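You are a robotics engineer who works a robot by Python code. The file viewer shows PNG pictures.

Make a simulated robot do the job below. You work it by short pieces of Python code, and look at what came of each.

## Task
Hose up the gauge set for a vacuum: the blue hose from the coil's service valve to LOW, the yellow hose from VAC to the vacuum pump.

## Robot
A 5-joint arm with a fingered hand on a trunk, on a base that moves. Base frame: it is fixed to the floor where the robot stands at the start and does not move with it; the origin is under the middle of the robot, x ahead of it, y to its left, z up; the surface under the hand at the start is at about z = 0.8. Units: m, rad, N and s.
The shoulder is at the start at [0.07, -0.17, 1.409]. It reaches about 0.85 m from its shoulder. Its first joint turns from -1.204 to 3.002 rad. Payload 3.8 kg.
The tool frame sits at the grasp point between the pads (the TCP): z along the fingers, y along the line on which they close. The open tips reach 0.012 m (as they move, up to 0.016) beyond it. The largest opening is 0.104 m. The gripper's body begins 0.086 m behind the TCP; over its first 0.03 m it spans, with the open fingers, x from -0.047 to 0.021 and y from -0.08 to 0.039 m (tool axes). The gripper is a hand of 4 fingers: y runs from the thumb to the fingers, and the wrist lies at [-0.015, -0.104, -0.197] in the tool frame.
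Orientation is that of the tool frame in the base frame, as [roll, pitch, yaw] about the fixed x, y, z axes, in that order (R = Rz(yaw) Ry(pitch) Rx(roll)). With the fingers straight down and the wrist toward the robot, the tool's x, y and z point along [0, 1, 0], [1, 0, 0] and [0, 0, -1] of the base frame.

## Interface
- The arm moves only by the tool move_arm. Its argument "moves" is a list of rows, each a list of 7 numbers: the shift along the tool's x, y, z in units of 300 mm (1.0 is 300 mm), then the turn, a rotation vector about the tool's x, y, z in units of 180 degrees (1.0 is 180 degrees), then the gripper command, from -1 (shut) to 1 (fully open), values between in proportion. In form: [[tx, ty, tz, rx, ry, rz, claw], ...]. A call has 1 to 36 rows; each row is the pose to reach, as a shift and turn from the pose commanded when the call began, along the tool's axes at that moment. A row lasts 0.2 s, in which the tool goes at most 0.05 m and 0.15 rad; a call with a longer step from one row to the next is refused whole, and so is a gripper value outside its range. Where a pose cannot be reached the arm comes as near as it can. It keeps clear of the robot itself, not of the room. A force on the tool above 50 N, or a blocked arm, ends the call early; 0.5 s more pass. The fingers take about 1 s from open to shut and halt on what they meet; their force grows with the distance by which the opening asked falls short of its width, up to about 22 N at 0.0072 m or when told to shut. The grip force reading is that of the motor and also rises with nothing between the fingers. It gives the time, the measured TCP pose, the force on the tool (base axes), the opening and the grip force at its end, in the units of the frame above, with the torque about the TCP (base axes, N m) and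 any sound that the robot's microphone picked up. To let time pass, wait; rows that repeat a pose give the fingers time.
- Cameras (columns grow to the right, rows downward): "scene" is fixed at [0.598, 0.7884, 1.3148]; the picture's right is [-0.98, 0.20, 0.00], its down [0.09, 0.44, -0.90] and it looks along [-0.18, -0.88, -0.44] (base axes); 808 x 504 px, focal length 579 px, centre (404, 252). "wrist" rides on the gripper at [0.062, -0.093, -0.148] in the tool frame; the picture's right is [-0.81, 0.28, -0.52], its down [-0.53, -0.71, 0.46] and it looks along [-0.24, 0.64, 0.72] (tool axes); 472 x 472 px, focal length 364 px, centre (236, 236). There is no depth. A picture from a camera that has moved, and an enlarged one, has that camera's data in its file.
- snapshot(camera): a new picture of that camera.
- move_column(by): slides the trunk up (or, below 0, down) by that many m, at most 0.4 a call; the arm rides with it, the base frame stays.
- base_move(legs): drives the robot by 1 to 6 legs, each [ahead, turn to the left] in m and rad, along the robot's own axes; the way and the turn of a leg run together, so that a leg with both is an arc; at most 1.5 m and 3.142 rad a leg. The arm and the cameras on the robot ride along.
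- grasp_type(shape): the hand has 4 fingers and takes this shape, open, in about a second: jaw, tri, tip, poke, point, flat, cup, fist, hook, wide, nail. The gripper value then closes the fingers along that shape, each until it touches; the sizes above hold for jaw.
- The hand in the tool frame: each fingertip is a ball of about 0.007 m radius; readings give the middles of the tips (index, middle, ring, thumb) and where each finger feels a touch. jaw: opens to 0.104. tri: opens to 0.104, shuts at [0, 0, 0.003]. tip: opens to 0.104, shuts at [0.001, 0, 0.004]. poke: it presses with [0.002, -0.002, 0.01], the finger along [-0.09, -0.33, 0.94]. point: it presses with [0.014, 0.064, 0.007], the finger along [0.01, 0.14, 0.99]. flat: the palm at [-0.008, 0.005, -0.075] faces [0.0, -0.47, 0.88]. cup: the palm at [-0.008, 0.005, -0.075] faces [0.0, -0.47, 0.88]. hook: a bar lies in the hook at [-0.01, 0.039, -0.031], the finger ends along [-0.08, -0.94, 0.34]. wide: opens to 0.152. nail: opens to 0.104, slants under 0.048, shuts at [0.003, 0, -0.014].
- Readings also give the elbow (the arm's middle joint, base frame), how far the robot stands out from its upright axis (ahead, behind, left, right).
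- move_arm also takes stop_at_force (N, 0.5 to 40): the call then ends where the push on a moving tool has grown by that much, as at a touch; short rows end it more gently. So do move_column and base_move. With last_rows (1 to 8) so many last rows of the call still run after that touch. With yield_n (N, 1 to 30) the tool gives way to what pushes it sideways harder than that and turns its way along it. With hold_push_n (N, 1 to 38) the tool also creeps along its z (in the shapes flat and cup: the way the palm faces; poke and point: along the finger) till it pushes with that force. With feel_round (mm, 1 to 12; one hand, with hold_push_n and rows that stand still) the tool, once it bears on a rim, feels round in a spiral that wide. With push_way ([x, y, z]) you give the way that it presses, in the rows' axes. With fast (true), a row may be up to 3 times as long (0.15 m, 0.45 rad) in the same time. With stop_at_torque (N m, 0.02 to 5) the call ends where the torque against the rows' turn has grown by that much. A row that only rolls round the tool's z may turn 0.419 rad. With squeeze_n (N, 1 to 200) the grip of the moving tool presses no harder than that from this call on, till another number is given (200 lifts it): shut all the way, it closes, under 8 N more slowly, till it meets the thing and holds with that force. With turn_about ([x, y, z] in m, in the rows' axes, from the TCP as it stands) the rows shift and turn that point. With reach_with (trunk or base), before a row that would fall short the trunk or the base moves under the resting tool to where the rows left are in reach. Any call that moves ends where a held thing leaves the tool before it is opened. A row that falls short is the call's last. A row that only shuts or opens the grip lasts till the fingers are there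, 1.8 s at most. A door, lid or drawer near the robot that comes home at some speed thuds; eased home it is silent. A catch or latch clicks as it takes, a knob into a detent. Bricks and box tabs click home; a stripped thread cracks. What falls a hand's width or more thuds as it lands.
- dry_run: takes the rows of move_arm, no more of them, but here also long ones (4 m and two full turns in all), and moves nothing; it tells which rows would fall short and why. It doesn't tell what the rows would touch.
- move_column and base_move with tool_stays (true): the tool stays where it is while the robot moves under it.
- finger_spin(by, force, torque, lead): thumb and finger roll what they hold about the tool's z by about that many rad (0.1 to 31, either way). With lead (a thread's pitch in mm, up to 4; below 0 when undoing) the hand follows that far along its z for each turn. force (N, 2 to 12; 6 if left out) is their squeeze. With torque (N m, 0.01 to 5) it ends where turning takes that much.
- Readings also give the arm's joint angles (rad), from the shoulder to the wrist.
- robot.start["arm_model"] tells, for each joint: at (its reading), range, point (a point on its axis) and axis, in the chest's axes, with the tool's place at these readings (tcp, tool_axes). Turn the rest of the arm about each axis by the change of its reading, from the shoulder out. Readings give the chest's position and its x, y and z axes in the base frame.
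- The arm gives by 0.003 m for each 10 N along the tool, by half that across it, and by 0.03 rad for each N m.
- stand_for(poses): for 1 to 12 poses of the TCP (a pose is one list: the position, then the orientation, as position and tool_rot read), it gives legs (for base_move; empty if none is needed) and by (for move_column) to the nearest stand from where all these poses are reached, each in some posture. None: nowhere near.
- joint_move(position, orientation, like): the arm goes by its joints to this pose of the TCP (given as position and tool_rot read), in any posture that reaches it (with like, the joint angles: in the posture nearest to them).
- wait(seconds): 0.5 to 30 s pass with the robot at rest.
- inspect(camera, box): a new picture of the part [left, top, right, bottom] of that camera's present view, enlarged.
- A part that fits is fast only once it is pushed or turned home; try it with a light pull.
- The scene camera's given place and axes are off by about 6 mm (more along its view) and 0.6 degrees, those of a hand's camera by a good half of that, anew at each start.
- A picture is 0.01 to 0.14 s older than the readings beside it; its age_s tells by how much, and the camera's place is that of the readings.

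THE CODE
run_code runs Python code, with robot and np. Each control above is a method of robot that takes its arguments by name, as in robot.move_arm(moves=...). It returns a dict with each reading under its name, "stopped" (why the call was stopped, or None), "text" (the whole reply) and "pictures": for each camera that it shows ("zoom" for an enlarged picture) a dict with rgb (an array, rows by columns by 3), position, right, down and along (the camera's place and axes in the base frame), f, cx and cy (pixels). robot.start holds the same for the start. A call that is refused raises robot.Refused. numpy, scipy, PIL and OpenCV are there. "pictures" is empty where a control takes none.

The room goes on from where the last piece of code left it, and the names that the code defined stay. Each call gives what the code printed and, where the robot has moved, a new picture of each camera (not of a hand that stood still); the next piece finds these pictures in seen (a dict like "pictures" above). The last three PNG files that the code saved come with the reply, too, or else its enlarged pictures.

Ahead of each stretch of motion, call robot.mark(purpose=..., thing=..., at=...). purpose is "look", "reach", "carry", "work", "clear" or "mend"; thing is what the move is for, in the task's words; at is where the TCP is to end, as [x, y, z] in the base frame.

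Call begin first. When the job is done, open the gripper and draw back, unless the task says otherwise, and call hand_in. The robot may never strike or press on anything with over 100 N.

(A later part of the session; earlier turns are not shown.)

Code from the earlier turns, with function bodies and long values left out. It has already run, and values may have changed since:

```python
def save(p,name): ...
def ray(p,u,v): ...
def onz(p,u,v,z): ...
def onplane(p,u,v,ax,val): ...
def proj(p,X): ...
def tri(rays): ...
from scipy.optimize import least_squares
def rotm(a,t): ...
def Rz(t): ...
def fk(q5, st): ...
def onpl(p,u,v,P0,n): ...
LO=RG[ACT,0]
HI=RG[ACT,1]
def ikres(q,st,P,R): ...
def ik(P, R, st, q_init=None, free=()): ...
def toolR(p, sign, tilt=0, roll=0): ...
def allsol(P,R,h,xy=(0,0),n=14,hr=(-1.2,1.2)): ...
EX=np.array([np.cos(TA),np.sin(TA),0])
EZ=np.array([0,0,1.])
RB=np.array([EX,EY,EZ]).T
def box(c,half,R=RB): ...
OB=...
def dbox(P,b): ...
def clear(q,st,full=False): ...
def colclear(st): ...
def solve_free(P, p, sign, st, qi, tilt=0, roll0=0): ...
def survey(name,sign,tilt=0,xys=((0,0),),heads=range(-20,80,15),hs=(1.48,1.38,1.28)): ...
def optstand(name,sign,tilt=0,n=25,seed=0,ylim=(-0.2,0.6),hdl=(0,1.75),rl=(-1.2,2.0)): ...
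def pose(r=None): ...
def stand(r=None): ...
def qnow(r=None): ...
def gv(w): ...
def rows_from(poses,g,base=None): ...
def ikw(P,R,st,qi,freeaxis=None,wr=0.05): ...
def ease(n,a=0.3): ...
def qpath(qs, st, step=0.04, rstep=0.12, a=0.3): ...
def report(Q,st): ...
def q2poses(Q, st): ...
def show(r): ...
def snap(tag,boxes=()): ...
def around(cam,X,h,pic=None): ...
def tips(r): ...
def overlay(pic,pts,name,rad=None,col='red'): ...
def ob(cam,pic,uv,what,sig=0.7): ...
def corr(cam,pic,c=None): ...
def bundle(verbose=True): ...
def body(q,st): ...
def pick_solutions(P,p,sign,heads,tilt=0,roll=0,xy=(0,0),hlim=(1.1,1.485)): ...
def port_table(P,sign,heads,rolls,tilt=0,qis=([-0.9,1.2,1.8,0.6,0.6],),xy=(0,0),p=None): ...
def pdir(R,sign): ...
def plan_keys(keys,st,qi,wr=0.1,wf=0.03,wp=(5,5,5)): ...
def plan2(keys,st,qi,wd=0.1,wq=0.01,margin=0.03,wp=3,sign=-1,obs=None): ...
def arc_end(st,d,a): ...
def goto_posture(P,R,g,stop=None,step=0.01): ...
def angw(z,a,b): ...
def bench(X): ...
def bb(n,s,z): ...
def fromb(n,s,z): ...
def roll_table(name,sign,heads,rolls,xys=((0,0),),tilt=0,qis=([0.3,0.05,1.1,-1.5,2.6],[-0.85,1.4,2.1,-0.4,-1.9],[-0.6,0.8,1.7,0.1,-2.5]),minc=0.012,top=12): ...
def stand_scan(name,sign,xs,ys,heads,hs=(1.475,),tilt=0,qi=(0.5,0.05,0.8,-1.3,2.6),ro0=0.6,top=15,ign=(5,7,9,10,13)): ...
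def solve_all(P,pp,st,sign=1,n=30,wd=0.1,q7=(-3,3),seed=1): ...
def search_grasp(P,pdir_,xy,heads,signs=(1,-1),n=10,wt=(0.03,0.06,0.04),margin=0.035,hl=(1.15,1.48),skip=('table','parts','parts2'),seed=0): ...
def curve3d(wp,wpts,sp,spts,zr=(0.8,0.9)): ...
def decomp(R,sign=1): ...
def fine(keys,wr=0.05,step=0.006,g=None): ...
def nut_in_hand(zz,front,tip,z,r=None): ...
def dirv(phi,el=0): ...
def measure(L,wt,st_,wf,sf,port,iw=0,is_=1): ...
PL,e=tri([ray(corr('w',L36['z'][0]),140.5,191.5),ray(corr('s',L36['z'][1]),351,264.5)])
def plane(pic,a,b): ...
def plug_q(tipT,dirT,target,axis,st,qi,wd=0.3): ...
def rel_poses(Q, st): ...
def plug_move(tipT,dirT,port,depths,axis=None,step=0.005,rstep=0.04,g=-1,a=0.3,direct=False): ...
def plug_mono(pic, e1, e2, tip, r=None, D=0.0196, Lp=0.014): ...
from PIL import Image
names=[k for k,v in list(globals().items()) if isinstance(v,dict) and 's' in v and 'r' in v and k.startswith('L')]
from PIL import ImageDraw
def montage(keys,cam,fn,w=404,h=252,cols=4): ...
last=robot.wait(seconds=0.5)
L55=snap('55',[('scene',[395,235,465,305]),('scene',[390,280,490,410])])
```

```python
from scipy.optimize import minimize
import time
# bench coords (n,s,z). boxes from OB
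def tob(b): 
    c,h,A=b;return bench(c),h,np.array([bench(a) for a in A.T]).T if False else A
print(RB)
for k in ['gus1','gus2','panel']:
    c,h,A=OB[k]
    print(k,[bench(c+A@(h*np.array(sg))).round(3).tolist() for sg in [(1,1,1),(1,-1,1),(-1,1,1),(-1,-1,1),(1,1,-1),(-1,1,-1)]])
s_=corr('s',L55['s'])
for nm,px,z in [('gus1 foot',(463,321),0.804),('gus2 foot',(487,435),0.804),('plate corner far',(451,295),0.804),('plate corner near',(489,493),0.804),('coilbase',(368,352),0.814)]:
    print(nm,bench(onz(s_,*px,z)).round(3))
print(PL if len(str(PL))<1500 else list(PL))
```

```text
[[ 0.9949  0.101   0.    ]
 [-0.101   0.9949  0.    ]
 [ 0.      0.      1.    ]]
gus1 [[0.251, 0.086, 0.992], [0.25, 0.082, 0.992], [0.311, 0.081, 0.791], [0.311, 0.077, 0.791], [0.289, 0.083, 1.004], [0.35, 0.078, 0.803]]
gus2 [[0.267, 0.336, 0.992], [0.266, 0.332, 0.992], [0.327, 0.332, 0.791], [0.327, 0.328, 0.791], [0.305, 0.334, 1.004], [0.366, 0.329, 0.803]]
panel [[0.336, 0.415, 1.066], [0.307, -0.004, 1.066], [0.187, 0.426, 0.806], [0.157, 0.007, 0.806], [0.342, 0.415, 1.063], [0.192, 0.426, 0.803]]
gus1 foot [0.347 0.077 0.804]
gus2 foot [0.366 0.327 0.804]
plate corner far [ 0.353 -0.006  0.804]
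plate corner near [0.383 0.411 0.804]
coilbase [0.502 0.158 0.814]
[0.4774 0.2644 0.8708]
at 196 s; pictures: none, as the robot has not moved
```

```python
def boxb(n0,n1,s0,s1,z0,z1): return (fromb((n0+n1)/2,(s0+s1)/2,(z0+z1)/2),np.array([n1-n0,s1-s0,z1-z0])/2,RB.copy())
HOB={k:OB[k] for k in ['panel','coil','gauge','pump','valve','coilbase','gus1','gus2']}
for k in ['gus1','gus2']:
    c,h,A=OB[k];HOB[k]=(c+A[:,2]*0.03,np.array([h[0]+0.01,0.003,0.05]),A)
HOB['ports']=boxb(0.448,0.47,0.213,0.32,0.861,0.88);HOB['svport']=boxb(0.448,0.47,0.038,0.056,0.861,0.88)
HOB['pport']=boxb(0.448,0.47,0.411,0.429,0.861,0.88)
class Rod:
    def __init__(s,X,L,EI=0.01,w=0.8,mu=0.7,obs=None,r=0.005):
        s.X=np.array(X,float);s.N=len(X)-1;s.l=L/s.N;s.EI=EI;s.w=w;s.mu=mu;s.r=r;s.ks=3e4;s.kc=2e3;s.obs=obs or HOB
        s.C=np.array([b[0] for b in s.obs.values()]);s.H=np.array([b[1] for b in s.obs.values()]);s.A=np.array([b[2] for b in s.obs.values()])
        n=s.N+1;m=3*s.N+1;W=np.zeros((m,n))
        for i in range(m):
            j=min(i//3,s.N-1);t=i/3-j;W[i,j]=1-t;W[i,j+1]=t
        s.W=W;D=np.zeros((n-2,n))
        for i in range(n-2): D[i,i:i+3]=[1,-2,1]
        s.Kb=D.T@D*EI/s.l**3;s.free=np.arange(1,s.N)
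    def contacts(s,X):
        P=s.W@X;l=np.einsum('bij,bjk->bik',P[None]-s.C[:,None],s.A);e=np.abs(l)-s.H[:,None];o=np.maximum(e,0);dn=np.linalg.norm(o,axis=2);d=dn+np.minimum(e.max(2),0)
        bi,pi=np.nonzero(d<s.r);out=[]
        for b,i in zip(bi,pi):
            g=o[b,i]/dn[b,i] if dn[b,i]>0 else np.eye(3)[e[b,i].argmax()]
            out.append((i,s.r-d[b,i],s.A[b]@(g*np.sign(l[b,i]))))
        for i in np.nonzero(P[:,2]<0.801+s.r)[0]: out.append((i,0.801+s.r-P[i,2],EZ))
        return out
    def eg(s,X,fr,X0,hess=True):
        n=s.N+1;e=np.diff(X,axis=0);le=np.linalg.norm(e,axis=1);t=e/le[:,None];E=0.5*s.ks*((le-s.l)**2).sum()+0.5*(X*(s.Kb@X)).sum()+s.w*s.l*X[:,2].sum()+0.5*0.5*((X-X0)**2).sum()
        G=s.Kb@X+0.5*(X-X0);G[:,2]+=s.w*s.l;f=s.ks*(le-s.l)[:,None]*t;G[1:]+=f;G[:-1]-=f
        if hess:
            H=np.kron(s.Kb+0.5*np.eye(n),np.eye(3))
            for i in range(s.N):
                k=s.ks*np.outer(t[i],t[i])+s.ks*(le[i]-s.l)/le[i]*(np.eye(3)-np.outer(t[i],t[i]));a=slice(3*i,3*i+3);b=slice(3*i+3,3*i+6);H[a,a]+=k;H[b,b]+=k;H[a,b]-=k;H[b,a]-=k
        for i,p,nn in s.contacts(X):
            E+=0.5*s.kc*p*p;G-=np.outer(s.W[i],nn)*s.kc*p
            if hess: v=np.outer(s.W[i],nn).ravel();H+=s.kc*np.outer(v,v)
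        for i,p,nn in fr:
            T=np.eye(3)-np.outer(nn,nn);u=T@(s.W[i]@(X-X0));m=np.sqrt(u@u+2e-4**2);F=s.mu*s.kc*p;E+=F*m;G+=np.outer(s.W[i],u)*F/m
            if hess:
                j=np.nonzero(s.W[i])[0];k=F/m*T
                for a in j:
                    for b in j: H[3*a:3*a+3,3*b:3*b+3]+=s.W[i,a]*s.W[i,b]*k
        return E,G,(H if hess else None)
    def step(s,A=None,B=None,it=25):
        X0=s.X.copy();X=s.X.copy();fr=s.contacts(X0)
        if A is not None: X[0]=A
        if B is not None: X[-1]=B
        idx=(3*s.free[:,None]+np.arange(3)).ravel()
        for rep in range(2):
          for k in range(it):
            E,G,H=s.eg(X,fr,X0);g=G.ravel()[idx]
            if np.abs(g).max()<0.01: break
            Hh=H[np.ix_(idx,idx)];lam=0
            while True:
                try: c=np.linalg.cholesky(Hh+lam*np.eye(len(idx)));break
                except np.linalg.LinAlgError: lam=max(2*lam,5)
            d=-np.linalg.solve(Hh+lam*np.eye(len(idx)),g);a=min(1,0.004/np.abs(d).max())
            for _ in range(8):
                Y=X.copy().ravel();Y[idx]+=a*d;Y=Y.reshape(-1,3)
                if s.eg(Y,fr,X0,False)[0]<E: break
                a*=0.4
            X=Y
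          fr=s.contacts(X)
        s.X=X;G=s.eg(X,fr,X0,False)[1];s.FA,s.FB=-G[0],-G[-1];return s.FB
    def go(s,B,ds=0.005,log=None):
        B0=s.X[-1].copy();n=max(1,int(np.ceil(np.linalg.norm(B-B0)/ds)))
        for i in range(1,n+1):
            F=s.step(B=B0+(B-B0)*i/n)
            if log is not None: log.append((s.X.copy(),F.copy()))
        return F
def drawrod(Xs,fn,pic=None):
    pic=pic or corr('s',L55['s']);im=Image.new('RGB',(1500,520),'white');im.paste(Image.fromarray(pic['rgb']).crop((250,0,650,504)),(0,0));dr=ImageDraw.Draw(im)
    cols=['red','orange','green','cyan','magenta','black','purple','brown']
    top=lambda b:(450+(b[1]+0.25)*650,480-(b[0]-0.1)*650);side=lambda b:(980+(b[1]+0.25)*650,480-(b[2]-0.78)*650)
    for k,(c,h,A) in HOB.items():
        V=[bench(c+A@(h*np.array([a,b,d]))) for a in(-1,1) for b in(-1,1) for d in(-1,1)]
        for i in range(8):
            for j in range(i):
                if bin(i^j).count('1')==1: dr.line([top(V[i]),top(V[j])],fill='gray');dr.line([side(V[i]),side(V[j])],fill='lightgray')
    for X,cl in zip(Xs,cols*3):
        dr.line([(proj(pic,x)[0]-250,proj(pic,x)[1]) for x in X],fill=cl,width=1);dr.line([top(bench(x)) for x in X],fill=cl,width=2);dr.line([side(bench(x)) for x in X],fill=cl,width=2)
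    im.save(fn)
JA=fromb(0.403,0.311,0.8705);JB=fromb(0.423,-0.145,0.975)
t0=time.time();Lh=0.485
u=np.linspace(0,1,21)[:,None];X=JA+(JB-JA)*u-EZ*0.055*np.sin(np.pi*u)
rod=Rod(X,Lh);
for i in range(6): F=rod.step()
print(F);Xa=rod.X.copy();log=[]
for B in [fromb(0.42,-0.075,0.93),fromb(0.39,-0.003,0.892),fromb(0.381,0.047,0.872),fromb(0.41,0.04,0.90)]:
    print(bench(rod.go(B,log=log)).round(2),time.time()-t0)
drawrod([Xa,log[20][0],log[38][0],rod.X],'a.png')
```

```text
[-0.0008 -0.014  -0.2061]
[ 0.08 -1.7   1.63] 0.5727996826171875
[-1.15 -0.75  3.64] 1.2921369075775146
[-1.54  0.14  2.77] 1.8035309314727783
[-0.24 -0.18  2.9 ] 2.078735589981079
at 196 s; pictures: a.png
```

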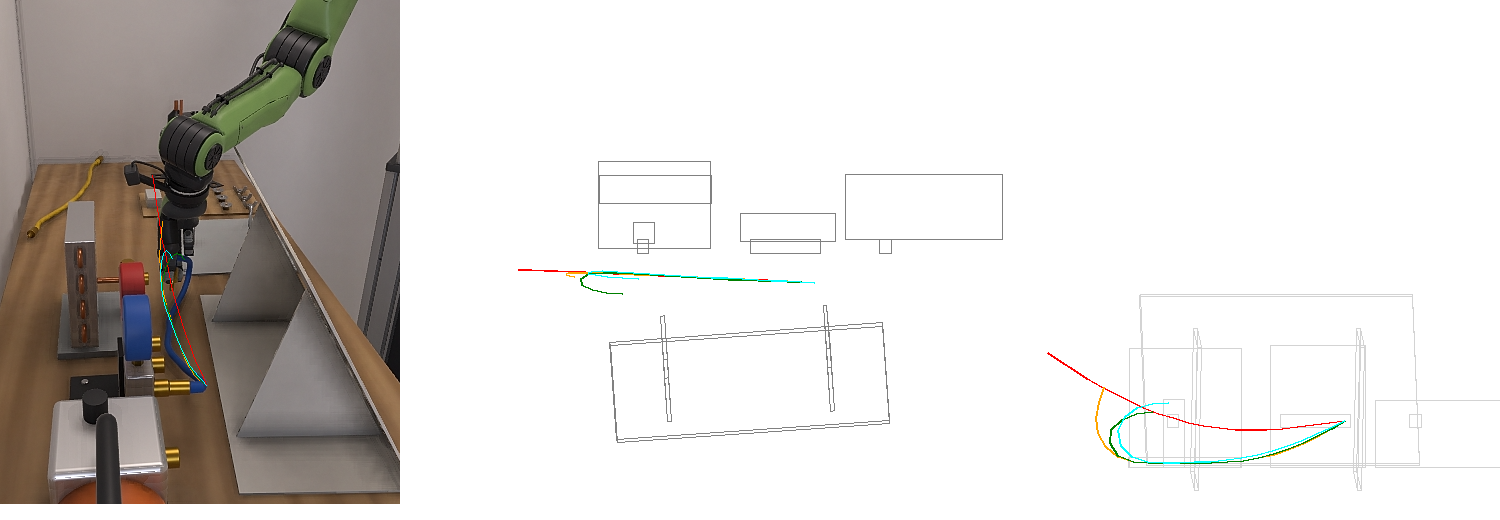

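```python
def fresh(bow=-0.05,B=(0.425,-0.145,0.81),L=0.478,EI=0.012,mu=0.7,w=0.8):
    Bp=fromb(*B);X=JA+(Bp-JA)*u+EX*bow*np.sin(np.pi*u);X[:,2]=np.maximum(X[:,2]-0.02*np.sin(np.pi*u[:,0]),0.807)
    r=Rod(X,L,EI=EI,mu=mu,w=w)
    for i in range(6): r.step()
    return r
def run(r,keys,pr=True):
    Xs=[r.X.copy()];out=[]
    for B in keys:
        log=[];F=r.go(fromb(*B),log=log);Xs.append(r.X.copy());Fs=np.array([bench(l[1]) for l in log]);out.append(Fs)
        if pr: print(B,'F',bench(F).round(2),'max|Fz|',np.abs(Fs[:,2]).max().round(2),'min n',min(bench(x)[0] for x in r.X).round(3))
    return Xs,out
r=fresh();Xs,_=run(r,[(0.42,-0.10,0.82),(0.41,-0.05,0.83),(0.395,0.0,0.855),(0.381,0.047,0.872),(0.4075,0.047,0.87)]);drawrod(Xs,'a.png')
print();r=fresh();Xs,_=run(r,[(0.425,-0.145,0.87),(0.42,-0.10,0.87),(0.41,-0.05,0.87),(0.395,0.0,0.87),(0.381,0.047,0.872),(0.4075,0.047,0.87)]);drawrod(Xs,'b.png')
print();r=fresh();Xs,_=run(r,[(0.425,-0.145,0.97),(0.37,-0.13,0.86),(0.45,-0.09,0.84),(0.43,-0.04,0.85),(0.395,0.0,0.86),(0.381,0.047,0.872),(0.4075,0.047,0.87)]);drawrod(Xs,'c.png')
```

```text
(0.42, -0.1, 0.82) F [ 1.26 -2.75  0.18] max|Fz| 0.18 min n 0.335
(0.41, -0.05, 0.83) F [ 1.83 -2.85  0.57] max|Fz| 0.57 min n 0.314
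(0.395, 0.0, 0.855) F [ 2.32 -2.33  1.93] max|Fz| 1.93 min n 0.307
(0.381, 0.047, 0.872) F [ 1.68 -0.93  3.04] max|Fz| 3.04 min n 0.312
(0.4075, 0.047, 0.87) F [ 2.06 -1.01  2.26] max|Fz| 2.9 min n 0.329

(0.425, -0.145, 0.87) F [-0.01 -0.16 -0.22] max|Fz| 0.22 min n 0.403
(0.42, -0.1, 0.87) F [ 1.1  -6.64  6.77] max|Fz| 6.77 min n 0.403
(0.41, -0.05, 0.87) F [ 0.12 -2.62  8.91] max|Fz| 9.19 min n 0.403
(0.395, 0.0, 0.87) F [-1.28 -0.33  6.1 ] max|Fz| 8.68 min n 0.395
(0.381, 0.047, 0.872) F [-1.65  0.26  3.88] max|Fz| 5.85 min n 0.38
(0.4075, 0.047, 0.87) F [-0.13  0.58  4.37] max|Fz| 4.37 min n 0.401

(0.425, -0.145, 0.97) F [-0.    0.03 -0.24] max|Fz| 0.24 min n 0.403
(0.37, -0.13, 0.86) F [-0.73 -3.93  1.41] max|Fz| 1.41 min n 0.37
(0.45, -0.09, 0.84) F [ 0.92 -1.88  0.27] max|Fz| 3.05 min n 0.348
(0.43, -0.04, 0.85) F [ 1.86 -2.33  0.91] max|Fz| 0.91 min n 0.327
(0.395, 0.0, 0.86) F [ 2.44 -2.16  2.18] max|Fz| 2.18 min n 0.311
(0.381, 0.047, 0.872) F [ 1.71 -0.88  3.06] max|Fz| 3.06 min n 0.314
(0.4075, 0.047, 0.87) F [ 2.06 -1.    2.26] max|Fz| 2.92 min n 0.329
at 196 s; pictures: a.png, b.png, c.png
```

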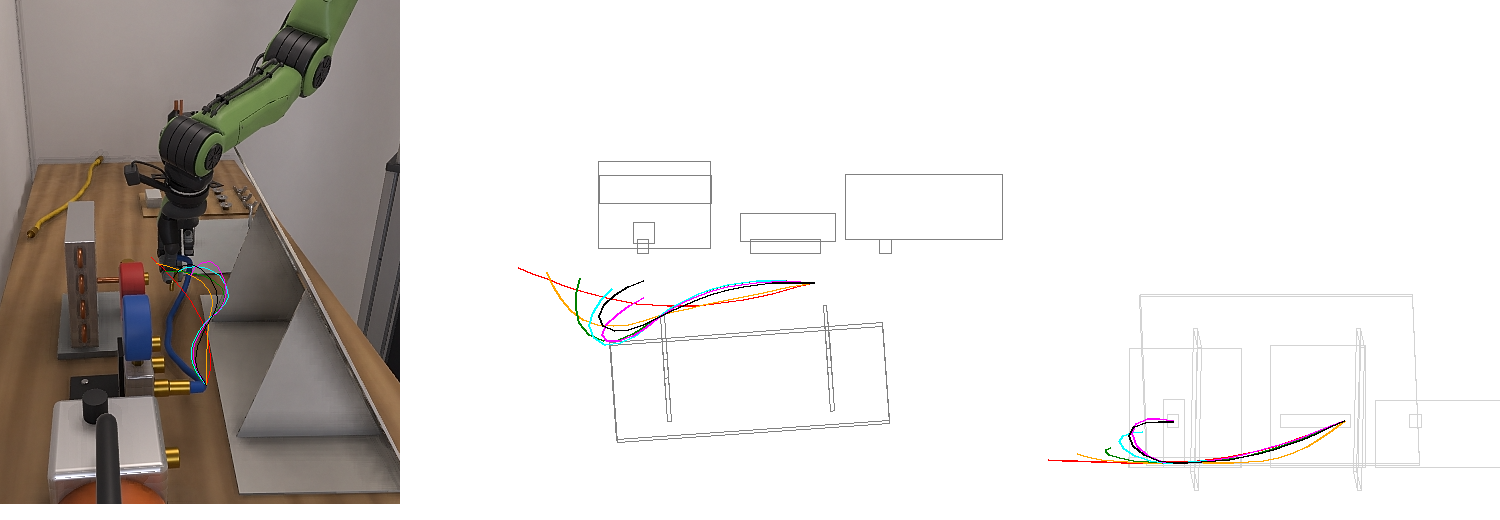

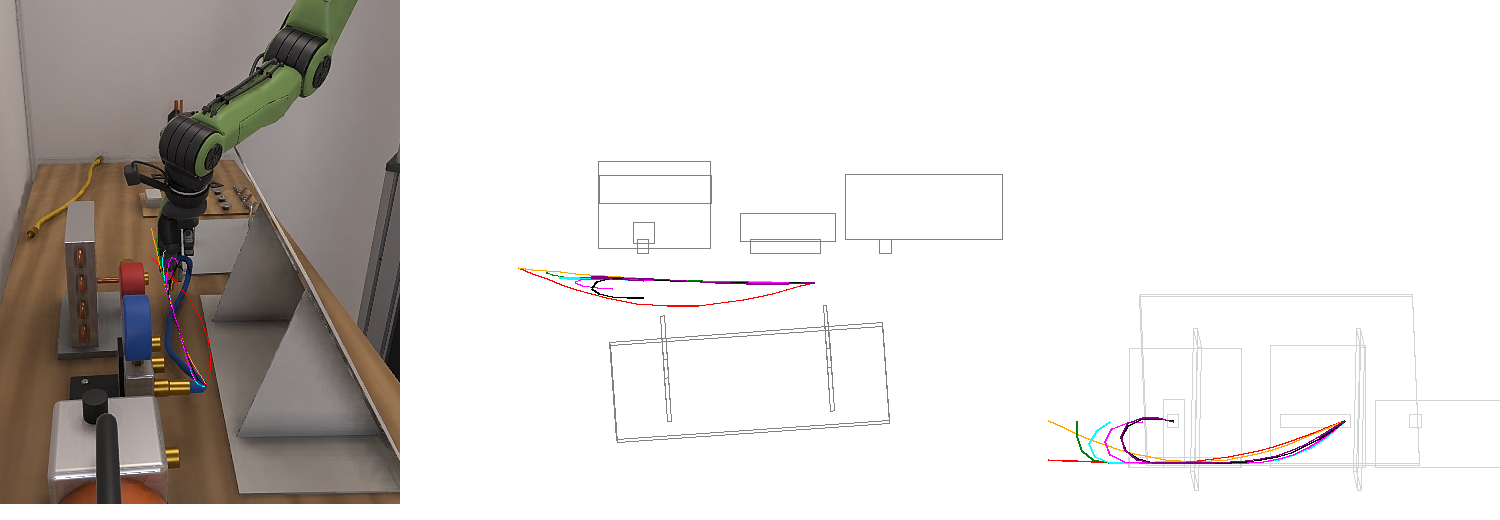

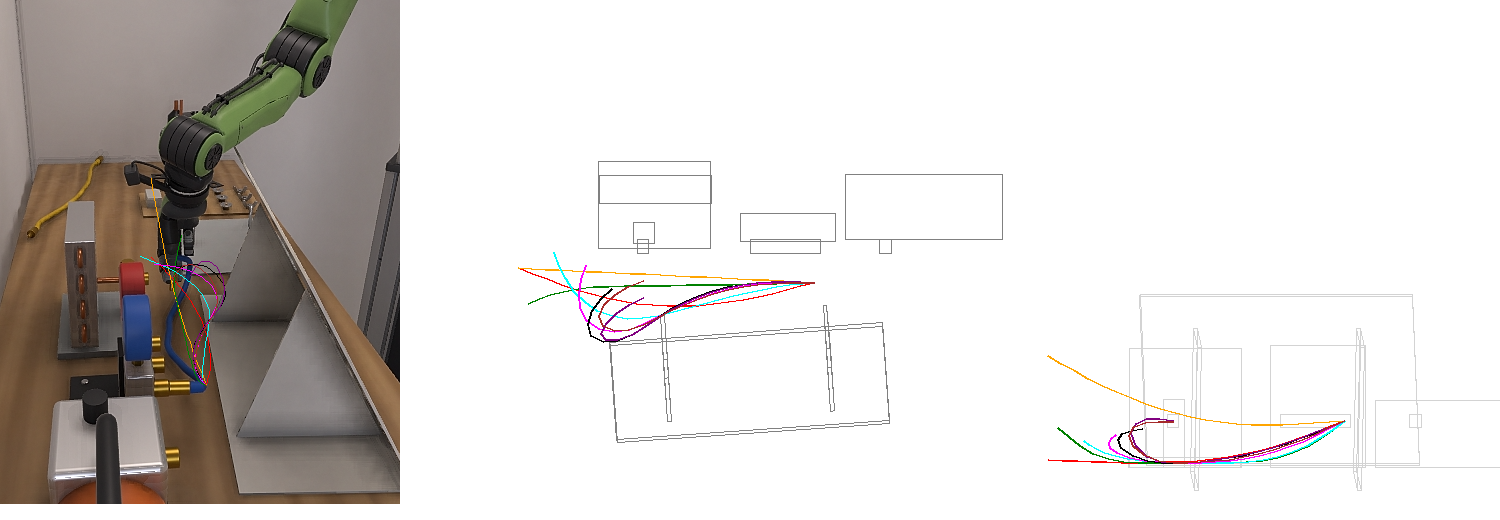

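```python
t0=time.time()
paths=[[(0.425,-0.145,0.97),(0.40,0.0,1.12),(0.36,0.22,1.17),(0.35,0.24,1.13),(0.39,0.16,1.04),(0.39,0.08,0.95),(0.381,0.047,0.872),(0.4075,0.047,0.87)],
[(0.425,-0.145,0.97),(0.40,0.0,1.12),(0.37,0.15,1.13),(0.37,0.15,1.0),(0.40,0.12,0.92),(0.381,0.047,0.872),(0.4075,0.047,0.87)],
[(0.425,-0.145,0.97),(0.40,0.0,1.12),(0.36,0.28,1.15),(0.38,0.27,1.05),(0.42,0.2,0.97),(0.40,0.10,0.92),(0.381,0.047,0.872),(0.4075,0.047,0.87)]]
for p_,fn in zip(paths,'abc'):
    r=fresh();Xs,_=run(r,p_);drawrod(Xs[1:],fn+'.png');print(time.time()-t0)
```

```text
(0.425, -0.145, 0.97) F [-0.    0.03 -0.24] max|Fz| 0.24 min n 0.403
(0.4, 0.0, 1.12) F [ 0.   -0.38  0.01] max|Fz| 0.18 min n 0.4
(0.36, 0.22, 1.17) F [-0.1 -0.3  0.3] max|Fz| 0.3 min n 0.343
(0.35, 0.24, 1.13) F [-0.13 -0.28  0.39] max|Fz| 0.39 min n 0.321
(0.39, 0.16, 1.04) F [-0.05 -0.49  0.42] max|Fz| 0.42 min n 0.352
(0.39, 0.08, 0.95) F [ 0.53 -0.5   1.95] max|Fz| 1.95 min n 0.353
(0.381, 0.047, 0.872) F [1.76 0.24 3.89] max|Fz| 3.89 min n 0.351
(0.4075, 0.047, 0.87) F [ 2.42 -0.46  2.61] max|Fz| 3.72 min n 0.343
5.85619330406189
(0.425, -0.145, 0.97) F [-0.    0.03 -0.24] max|Fz| 0.24 min n 0.403
(0.4, 0.0, 1.12) F [ 0.   -0.38  0.01] max|Fz| 0.18 min n 0.4
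(0.37, 0.15, 1.13) F [-0.06 -0.42  0.23] max|Fz| 0.23 min n 0.366
(0.37, 0.15, 1.0) F [-0.09 -0.41  0.98] max|Fz| 0.98 min n 0.352
(0.4, 0.12, 0.92) F [ 0.61 -0.12  1.96] max|Fz| 1.96 min n 0.361
(0.381, 0.047, 0.872) F [1.44 0.33 3.95] max|Fz| 3.95 min n 0.356
(0.4075, 0.047, 0.87) F [ 2.52 -0.14  2.78] max|Fz| 3.81 min n 0.35
10.829938173294067
(0.425, -0.145, 0.97) F [-0.    0.03 -0.24] max|Fz| 0.24 min n 0.403
(0.4, 0.0, 1.12) F [ 0.   -0.38  0.01] max|Fz| 0.18 min n 0.4
(0.36, 0.28, 1.15) F [-0.12 -0.23  0.38] max|Fz| 0.38 min n 0.324
(0.38, 0.27, 1.05) F [-0.2  -0.32  0.48] max|Fz| 0.48 min n 0.295
(0.42, 0.2, 0.97) F [ 0.33 -0.42  0.79] max|Fz| 0.79 min n 0.331
(0.4, 0.1, 0.92) F [2.2  0.95 2.88] max|Fz| 2.88 min n 0.327
(0.381, 0.047, 0.872) F [ 2.37 -0.2   5.04] max|Fz| 5.04 min n 0.327
(0.4075, 0.047, 0.87) F [3.8  0.04 3.88] max|Fz| 4.93 min n 0.325
16.301016569137573
at 196 s; pictures: a.png, b.png, c.png
```

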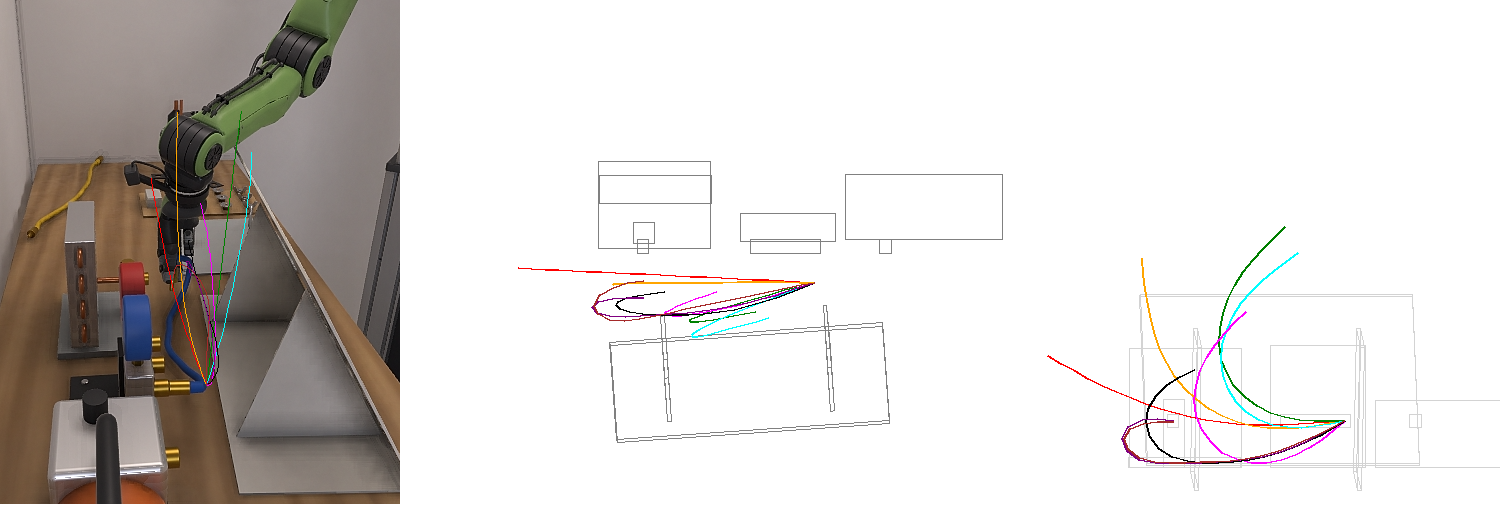

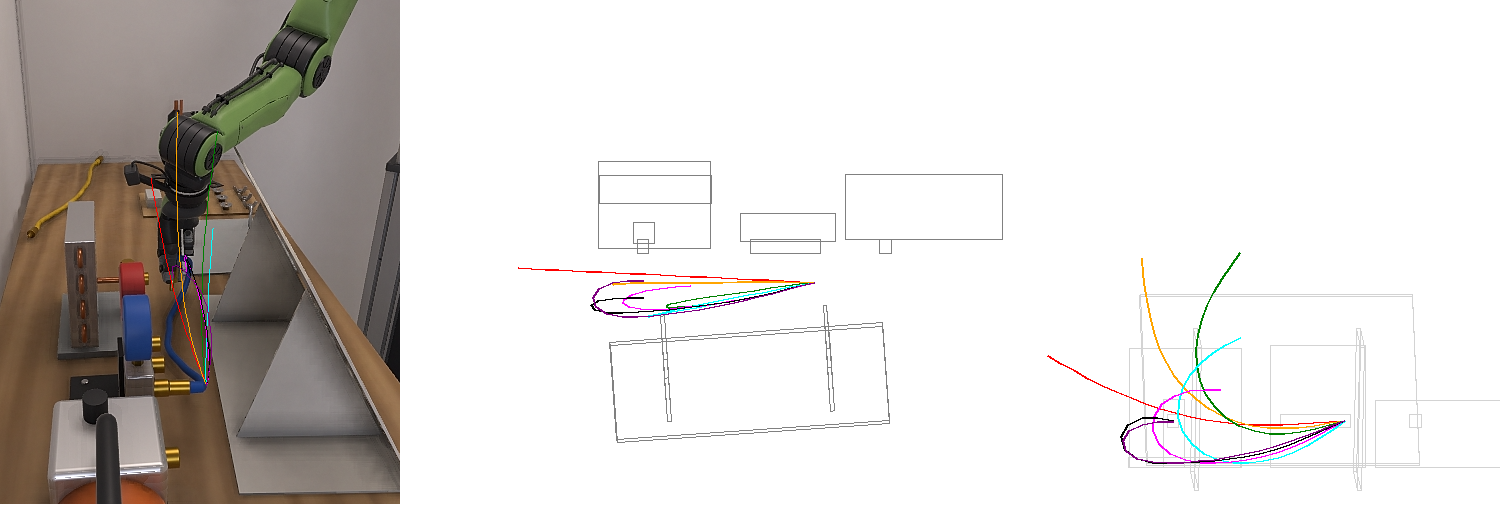

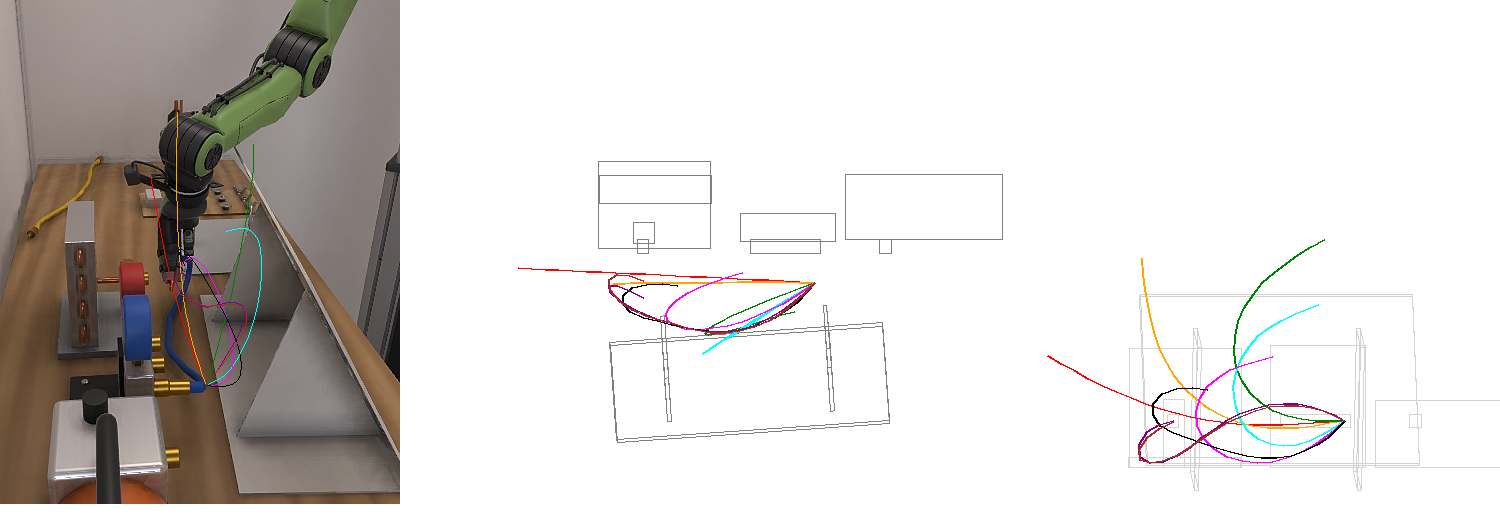

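```python
t0=time.time()
r0=fresh();run(r0,[(0.425,-0.145,0.97),(0.40,0.0,1.12),(0.38,0.18,1.15)],False)
import copy
paths=[[(0.36,0.28,1.15),(0.37,0.28,1.0),(0.38,0.25,0.90),(0.385,0.20,0.87),(0.381,0.12,0.87),(0.381,0.047,0.872),(0.4075,0.047,0.87)],
[(0.37,0.25,1.10),(0.375,0.24,0.98),(0.38,0.22,0.90),(0.385,0.18,0.87),(0.381,0.12,0.87),(0.381,0.047,0.872),(0.4075,0.047,0.87)],
[(0.37,0.22,1.10),(0.375,0.20,0.98),(0.38,0.19,0.90),(0.385,0.17,0.87),(0.381,0.12,0.87),(0.381,0.047,0.872),(0.4075,0.047,0.87)]]
for p_,fn in zip(paths,'abc'):
    r=copy.deepcopy(r0);Xs,_=run(r,p_);drawrod(Xs[1:],fn+'.png');print(time.time()-t0)
```

```text
(0.36, 0.28, 1.15) F [-0.13 -0.23  0.38] max|Fz| 0.38 min n 0.325
(0.37, 0.28, 1.0) F [-0.31 -0.31  0.55] max|Fz| 0.55 min n 0.267
(0.38, 0.25, 0.9) F [ 0.46 -0.27  1.09] max|Fz| 1.1 min n 0.283
(0.385, 0.2, 0.87) F [ 0.31 -0.98  0.07] max|Fz| 1.07 min n 0.214
(0.381, 0.12, 0.87) F [-0.19 -0.68 -0.13] max|Fz| 0.13 min n 0.218
(0.381, 0.047, 0.872) F [-1.01  1.11 -0.51] max|Fz| 0.51 min n 0.235
(0.4075, 0.047, 0.87) F [-0.36  0.05 -0.08] max|Fz| 0.31 min n 0.245
5.415654182434082
(0.37, 0.25, 1.1) F [-0.12 -0.33  0.4 ] max|Fz| 0.4 min n 0.341
(0.375, 0.24, 0.98) F [-0.11 -0.29  0.83] max|Fz| 0.83 min n 0.318
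(0.38, 0.22, 0.9) F [0.47 0.59 1.38] max|Fz| 1.38 min n 0.32
(0.385, 0.18, 0.87) F [1.92 2.32 0.68] max|Fz| 1.37 min n 0.316
(0.381, 0.12, 0.87) F [ 4.24  2.21 -1.11] max|Fz| 1.11 min n 0.311
(0.381, 0.047, 0.872) F [ 1.65 -1.39 -1.13] max|Fz| 2.34 min n 0.262
(0.4075, 0.047, 0.87) F [ 0.82 -0.97 -0.16] max|Fz| 0.46 min n 0.262
10.343181610107422
(0.37, 0.22, 1.1) F [-0.1  -0.38  0.36] max|Fz| 0.36 min n 0.352
(0.375, 0.2, 0.98) F [-0.05 -0.28  1.  ] max|Fz| 1.0 min n 0.337
(0.38, 0.19, 0.9) F [0.38 0.28 1.62] max|Fz| 1.62 min n 0.348
(0.385, 0.17, 0.87) F [0.91 0.44 1.75] max|Fz| 1.75 min n 0.35
(0.381, 0.12, 0.87) F [1.2  0.74 2.4 ] max|Fz| 2.4 min n 0.351
(0.381, 0.047, 0.872) F [1.79 0.15 3.74] max|Fz| 3.74 min n 0.348
(0.4075, 0.047, 0.87) F [ 2.42 -0.42  2.62] max|Fz| 3.57 min n 0.344
13.984651565551758
at 196 s; pictures: a.png, b.png, c.png
```

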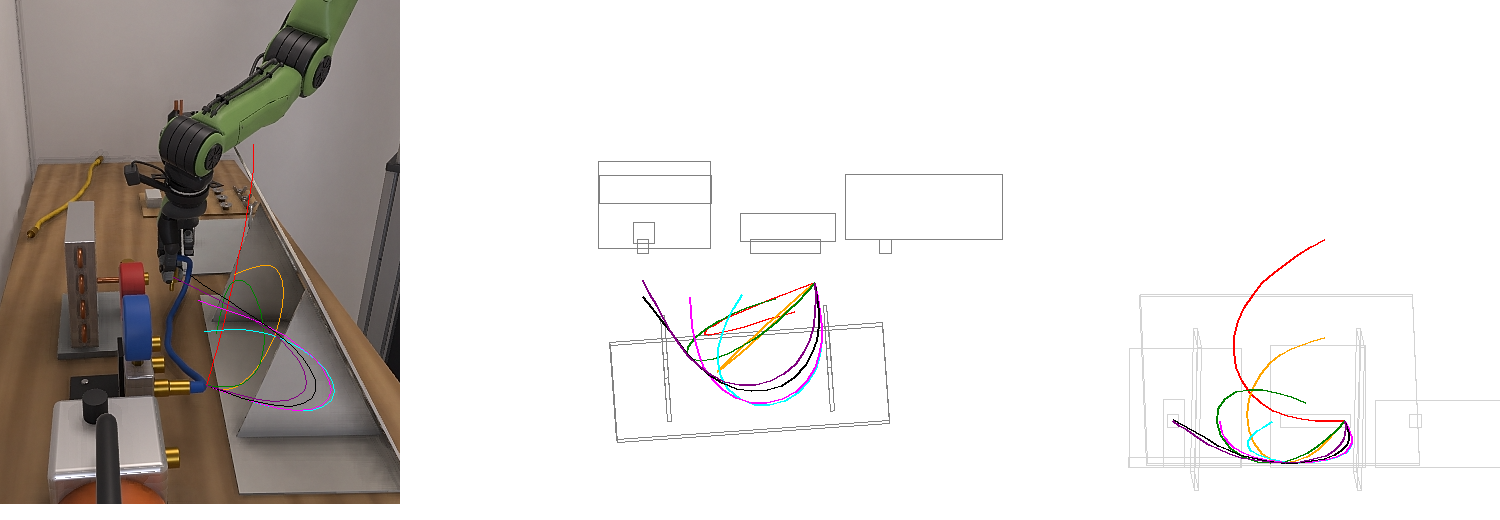

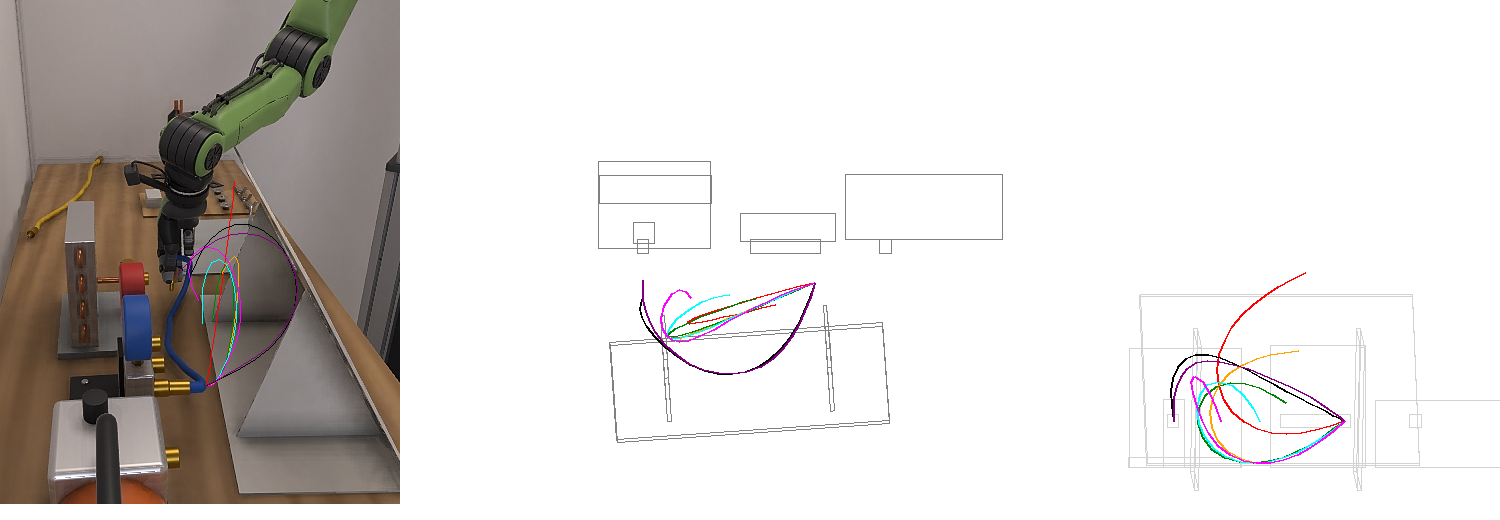

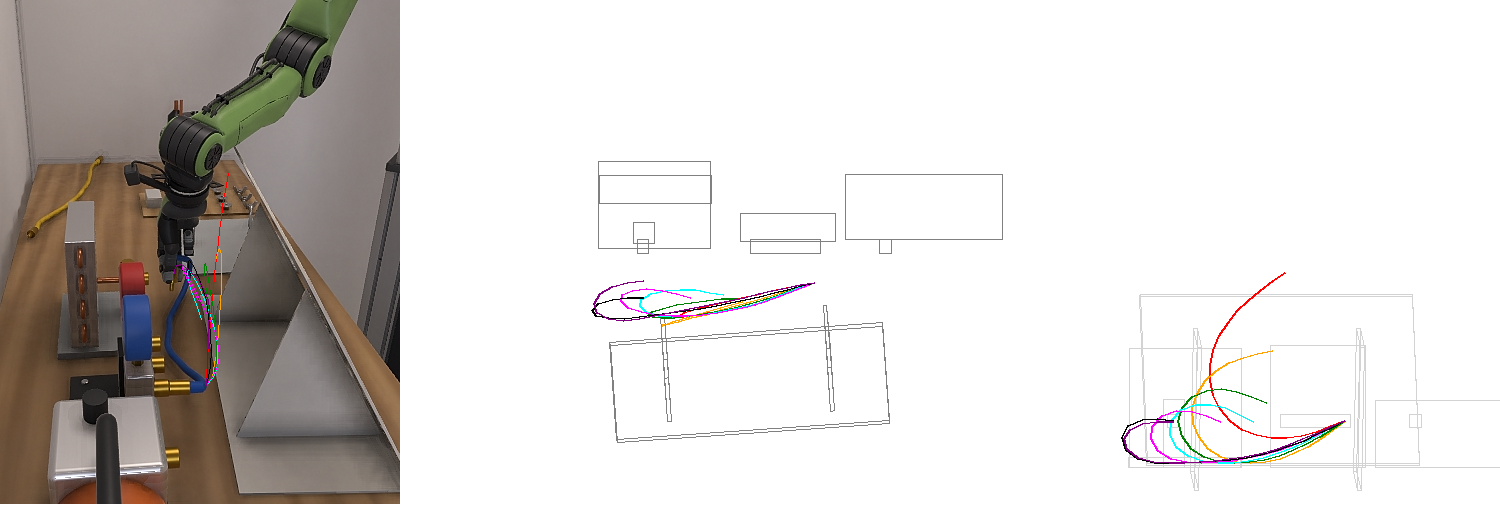

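```python
def planJ(keys,st,qi,JT,wd=0.03,wq=0.01,margin=0.025,pr=True,ign=()):
    qs=[np.array(qi)]
    for k in keys:
        P=fromb(*k[:3])
        def f(q):
            p,r,_=fk(q,st);B,rr=body(q,st)
            d=np.concatenate([dbox(B,b)-rr for kk,b in OB.items() if kk in('panel','gauge','coil','valve','pump','handle','gus1','gus2')])
            return np.r_[3*(p+r@JT-P),wd*(r[:,0]-EX),wq*(q-qs[-1]),6*np.maximum(margin-d,0)]
        q=least_squares(f,np.clip(qs[-1],LO+0.061,HI-0.061),bounds=(LO+0.06,HI-0.06)).x;qs.append(q)
        p,r,_=fk(q,st)
        if pr: print(k,q.round(2),'J',bench(p+r@JT).round(3),{a:float(b) for a,b in decomp(r).items()},clear(q,st,True))
    return qs
st=stand()
keys=[(0.41,0.06,1.0),(0.39,0.18,1.12),(0.36,0.29,1.12),(0.37,0.29,1.0),(0.38,0.27,0.92),(0.385,0.20,0.89),(0.385,0.12,0.88),(0.385,0.047,0.875)]
print('horizontal grasp');planJ(keys,st,qnow(),np.array([-0.0285,0,0.003]))
print('upright grasp');planJ(keys,st,qnow(),np.array([0,0,-0.03]));
```

```text
horizontal grasp
(0.41, 0.06, 1.0) [ 0.24  0.32  1.61 -1.95  2.33] J [0.41 0.06 1.  ] {'phi': -2.2, 'tilt': 8.5, 'roll': 20.4} {}
(0.39, 0.18, 1.12) [ 0.32  0.18  1.93 -1.95  2.45] J [0.39 0.18 1.12] {'phi': -7.6, 'tilt': 19.0, 'roll': 41.5} {}
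(0.36, 0.29, 1.12) [ 0.58 -0.01  1.54 -1.95  2.48] J [0.36 0.29 1.12] {'phi': -7.0, 'tilt': 5.8, 'roll': 44.8} {}
(0.37, 0.29, 1.0) [ 0.6   0.01  1.09 -1.63  2.41] J [0.37 0.29 1.  ] {'phi': -2.9, 'tilt': 2.4, 'roll': 39.1} {'panel': (0.025, 8), 'gauge': (0.048, 9)}
(0.38, 0.27, 0.92) [ 0.63  0.03  0.75 -1.36  2.45] J [0.38 0.27 0.92] {'phi': -5.7, 'tilt': 2.1, 'roll': 37.1} {'panel': (0.025, 2), 'gauge': (0.036, 7)}
(0.385, 0.2, 0.89) [ 0.58  0.1   0.75 -1.43  2.41] J [0.385 0.2   0.89 ] {'phi': -6.0, 'tilt': -0.4, 'roll': 29.5} {'panel': (0.038, 2), 'gauge': (0.035, 5)}
(0.385, 0.12, 0.88) [ 0.42  0.17  0.95 -1.5   1.96] J [0.384 0.121 0.88 ] {'phi': 18.0, 'tilt': -2.8, 'roll': 25.8} {'panel': (0.029, 19), 'gauge': (0.055, 3), 'valve': (0.025, 9)}
(0.385, 0.047, 0.875) [ 0.4   0.2   0.94 -1.48  0.55] J [0.383 0.05  0.881] {'phi': 99.0, 'tilt': -12.8, 'roll': 36.7} {'panel': (0.024, 19), 'gus1': (0.042, 12), 'valve': (0.024, 8)}
upright grasp
(0.41, 0.06, 1.0) [ 0.26  0.25  1.48 -1.95  2.37] J [0.41 0.06 1.  ] {'phi': -5.1, 'tilt': 2.3, 'roll': 19.0} {'panel': (0.045, 6)}
(0.39, 0.18, 1.12) [ 0.35  0.11  1.81 -1.95  2.45] J [0.39 0.18 1.12] {'phi': -6.9, 'tilt': 12.2, 'roll': 41.4} {'panel': (0.05, 13)}
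(0.36, 0.29, 1.12) [ 0.55 -0.07  1.49 -1.86  2.5 ] J [0.36 0.29 1.12] {'phi': -6.2, 'tilt': 3.6, 'roll': 47.1} {'panel': (0.027, 10)}
(0.37, 0.29, 1.0) [ 1.07 -0.07  0.25 -1.71  2.67] J [0.355 0.288 1.053] {'phi': -15.6, 'tilt': -11.9, 'roll': 16.9} {'panel': (-0.009, 13)}
(0.38, 0.27, 0.92) [ 0.87  0.02  0.19 -1.05  1.44] J [0.385 0.267 0.922] {'phi': 52.4, 'tilt': 0.5, 'roll': 36.1} {'panel': (0.023, 2), 'gauge': (0.025, 7), 'gus2': (0.05, 12)}
(0.385, 0.2, 0.89) [ 0.82  0.06  0.16 -1.16  2.06] J [0.386 0.199 0.892] {'phi': 14.0, 'tilt': -7.8, 'roll': 29.6} {'panel': (0.024, 0), 'gauge': (0.032, 3)}
(0.385, 0.12, 0.88) [ 0.8   0.12  0.09 -1.29  2.52] J [0.385 0.12  0.88 ] {'phi': -16.2, 'tilt': -8.8, 'roll': 15.7} {'panel': (0.032, 20), 'coil': (0.038, 3), 'gauge': (0.025, 3), 'gus1': (0.025, 13)}
(0.385, 0.047, 0.875) [ 0.75  0.21  0.09 -1.39  1.82] J [0.384 0.047 0.874] {'phi': 16.4, 'tilt': -26.6, 'roll': 17.2} {'panel': (0.043, 19), 'coil': (0.025, 4), 'gauge': (0.033, 4), 'table': (0.051, 9), 'gus1': (0.04, 12), 'valve': (0.028, 7)}
at 196 s; pictures: none, as the robot has not moved
```

```python
t0=time.time()
def pitch(Fs,roll): return np.abs(Fs[:,1]*np.sin(roll)-Fs[:,2]*np.cos(roll)).max()
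var={'A':[(0.36,0.30,1.12),(0.37,0.30,1.0),(0.38,0.27,0.93),(0.39,0.20,0.89),(0.385,0.12,0.88),(0.385,0.047,0.872)],
'B':[(0.36,0.31,1.12),(0.372,0.31,1.02),(0.39,0.28,0.96),(0.40,0.21,0.92),(0.395,0.12,0.89),(0.385,0.047,0.872)],
'C':[(0.36,0.32,1.10),(0.375,0.325,1.0),(0.385,0.29,0.94),(0.39,0.21,0.90),(0.39,0.12,0.885),(0.385,0.047,0.872)]}
res={}
for mu,EI in [(0.4,0.012),(1.0,0.014)]:
    r0=fresh(mu=mu,EI=EI);run(r0,[(0.425,-0.145,0.97),(0.40,0.0,1.10),(0.38,0.18,1.14)],False)
    for k,p_ in var.items():
        r=copy.deepcopy(r0);Xs,Fs=run(r,p_,False);res[mu,k]=(r,Xs)
        print(mu,k,[round(float(pitch(F,np.radians(ro))),2) for F,ro in zip(Fs,[44,40,37,30,24,18])],'end F',Fs[-1][-1].round(2),'min n',[float(min(bench(x)[0] for x in X).round(3)) for X in Xs],round(time.time()-t0))
drawrod(res[1.0,'C'][1][1:],'a.png');drawrod(res[0.4,'A'][1][1:],'b.png')
```

```text
0.4 A [0.49, 0.56, 0.92, 1.02, 0.48, 0.44] end F [-0.2   0.5  -0.11] min n [0.374, 0.324, 0.247, 0.253, 0.218, 0.222, 0.237] 5
0.4 B [0.49, 0.56, 0.78, 0.93, 0.7, 0.39] end F [-0.21  0.5  -0.03] min n [0.374, 0.326, 0.265, 0.258, 0.245, 0.228, 0.237] 9
0.4 C [0.5, 0.53, 0.8, 0.99, 0.53, 0.46] end F [-0.21  0.5  -0.08] min n [0.374, 0.323, 0.261, 0.247, 0.221, 0.225, 0.237] 12
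1.0 A [0.58, 0.67, 1.08, 1.21, 1.09, 1.08] end F [-1.63  1.64 -0.6 ] min n [0.374, 0.324, 0.249, 0.255, 0.268, 0.221, 0.236] 17
1.0 B [0.58, 0.68, 0.92, 1.11, 1.12, 0.65] end F [11.74 -5.49 -2.41] min n [0.374, 0.326, 0.268, 0.26, 0.274, 0.265, 0.272] 22
1.0 C [0.6, 0.65, 0.93, 1.17, 1.13, 1.17] end F [-1.86  1.81 -0.62] min n [0.374, 0.324, 0.265, 0.249, 0.269, 0.224, 0.236] 25
at 196 s; pictures: a.png, b.png
```

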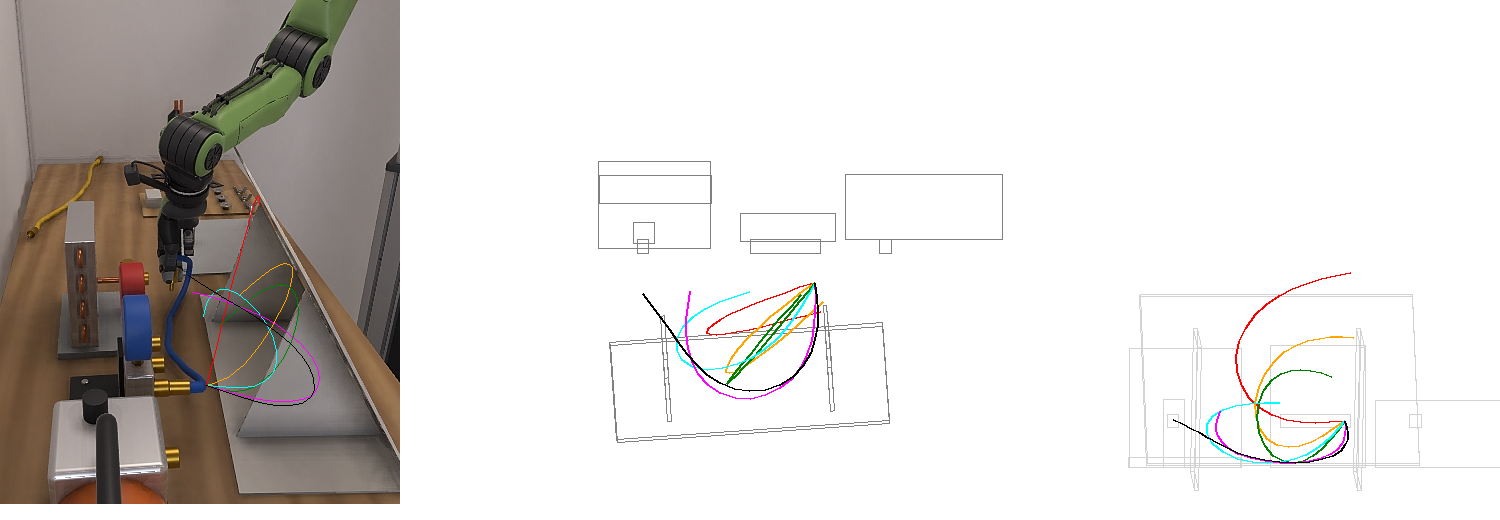

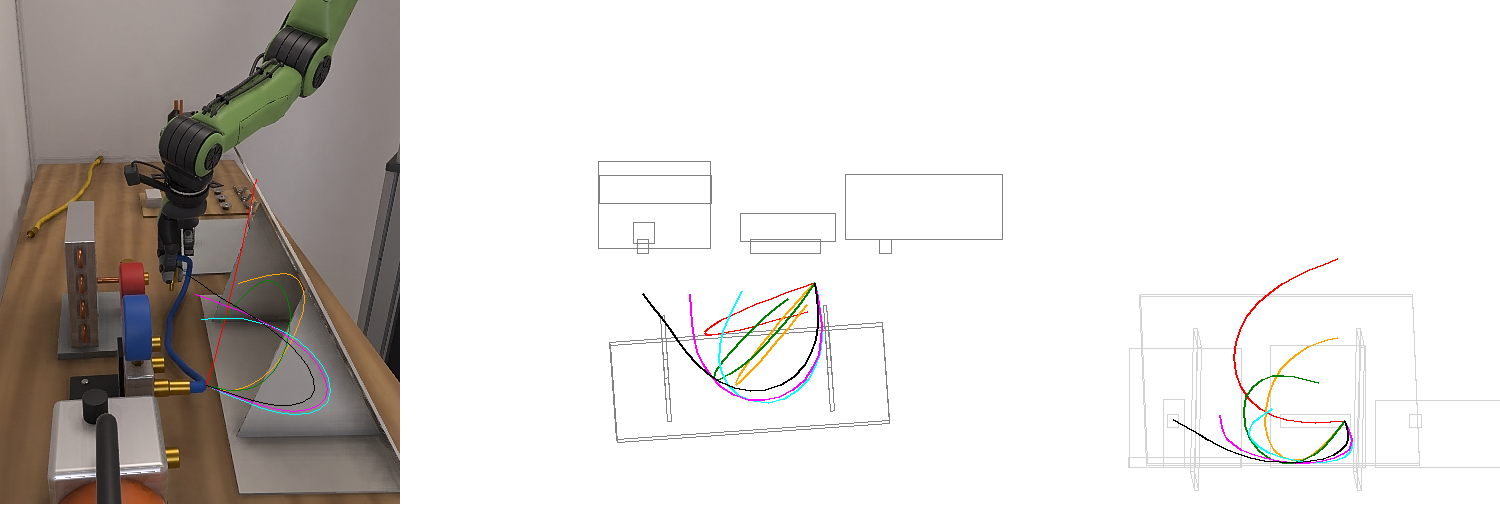

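```python
z=corr('s',L55['z'][0]);p,R=pose()
for nm,px in [('tip',(345,402)),('front',(348,343)),('rear',(352,236)),('joint',(365,150))]:
    X=onpl(z,*px,p,R[:,1]) if True else None;print(nm,R.T@(X-p))
for phi,tilt in [(20,30),(25,35),(10,30),(30,40)]:
    dv=dirv(np.radians(phi),0);Rl=toolR(dv,1,np.radians(tilt),0)
    tip=fromb(0.462,-0.125,0.804);P=tip-Rl[:,2]*0.025
    q,s,e=ik(P,Rl,st,np.array([-0.12,0.6,1.7,-1.83,1.94]),free=(3,));print(phi,tilt,q.round(2),np.round(s,3),e,clear(q,s,True),'joint',bench(P-Rl[:,2]*0.03).round(3))
```

```text
tip [0.0007 0.     0.0229]
front [-0.0003 -0.      0.0097]
rear [-0.0019  0.     -0.0142]
joint [-0.0053  0.     -0.0332]
20 30 [-0.25  0.75  2.07 -2.01  2.65] [-0.124 -0.081  0.795  1.23 ] 0.01832371211321166 {'panel': (0.026, 0), 'table': (0.036, 13), 'stud': (0.052, 8)} joint [ 0.435 -0.128  0.852]
25 35 [-0.3   0.81  2.15 -2.01  2.74] [-0.124 -0.081  0.795  1.207] 0.02432855088253557 {'panel': (0.028, 0), 'table': (0.031, 13), 'stud': (0.044, 8)} joint [ 0.431 -0.128  0.849]
10 30 [-0.25  0.75  2.07 -2.01  2.65] [-0.124 -0.081  0.795  1.23 ] 0.018599205443825144 {'panel': (0.026, 0), 'table': (0.036, 13), 'stud': (0.052, 8)} joint [ 0.435 -0.128  0.852]
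30 40 [-0.36  0.88  2.22 -2.01  2.84] [-0.124 -0.081  0.795  1.183] 0.030343346177367253 {'panel': (0.032, 0), 'table': (0.025, 13), 'stud': (0.037, 8)} joint [ 0.427 -0.129  0.846]
at 196 s; pictures: none, as the robot has not moved
```

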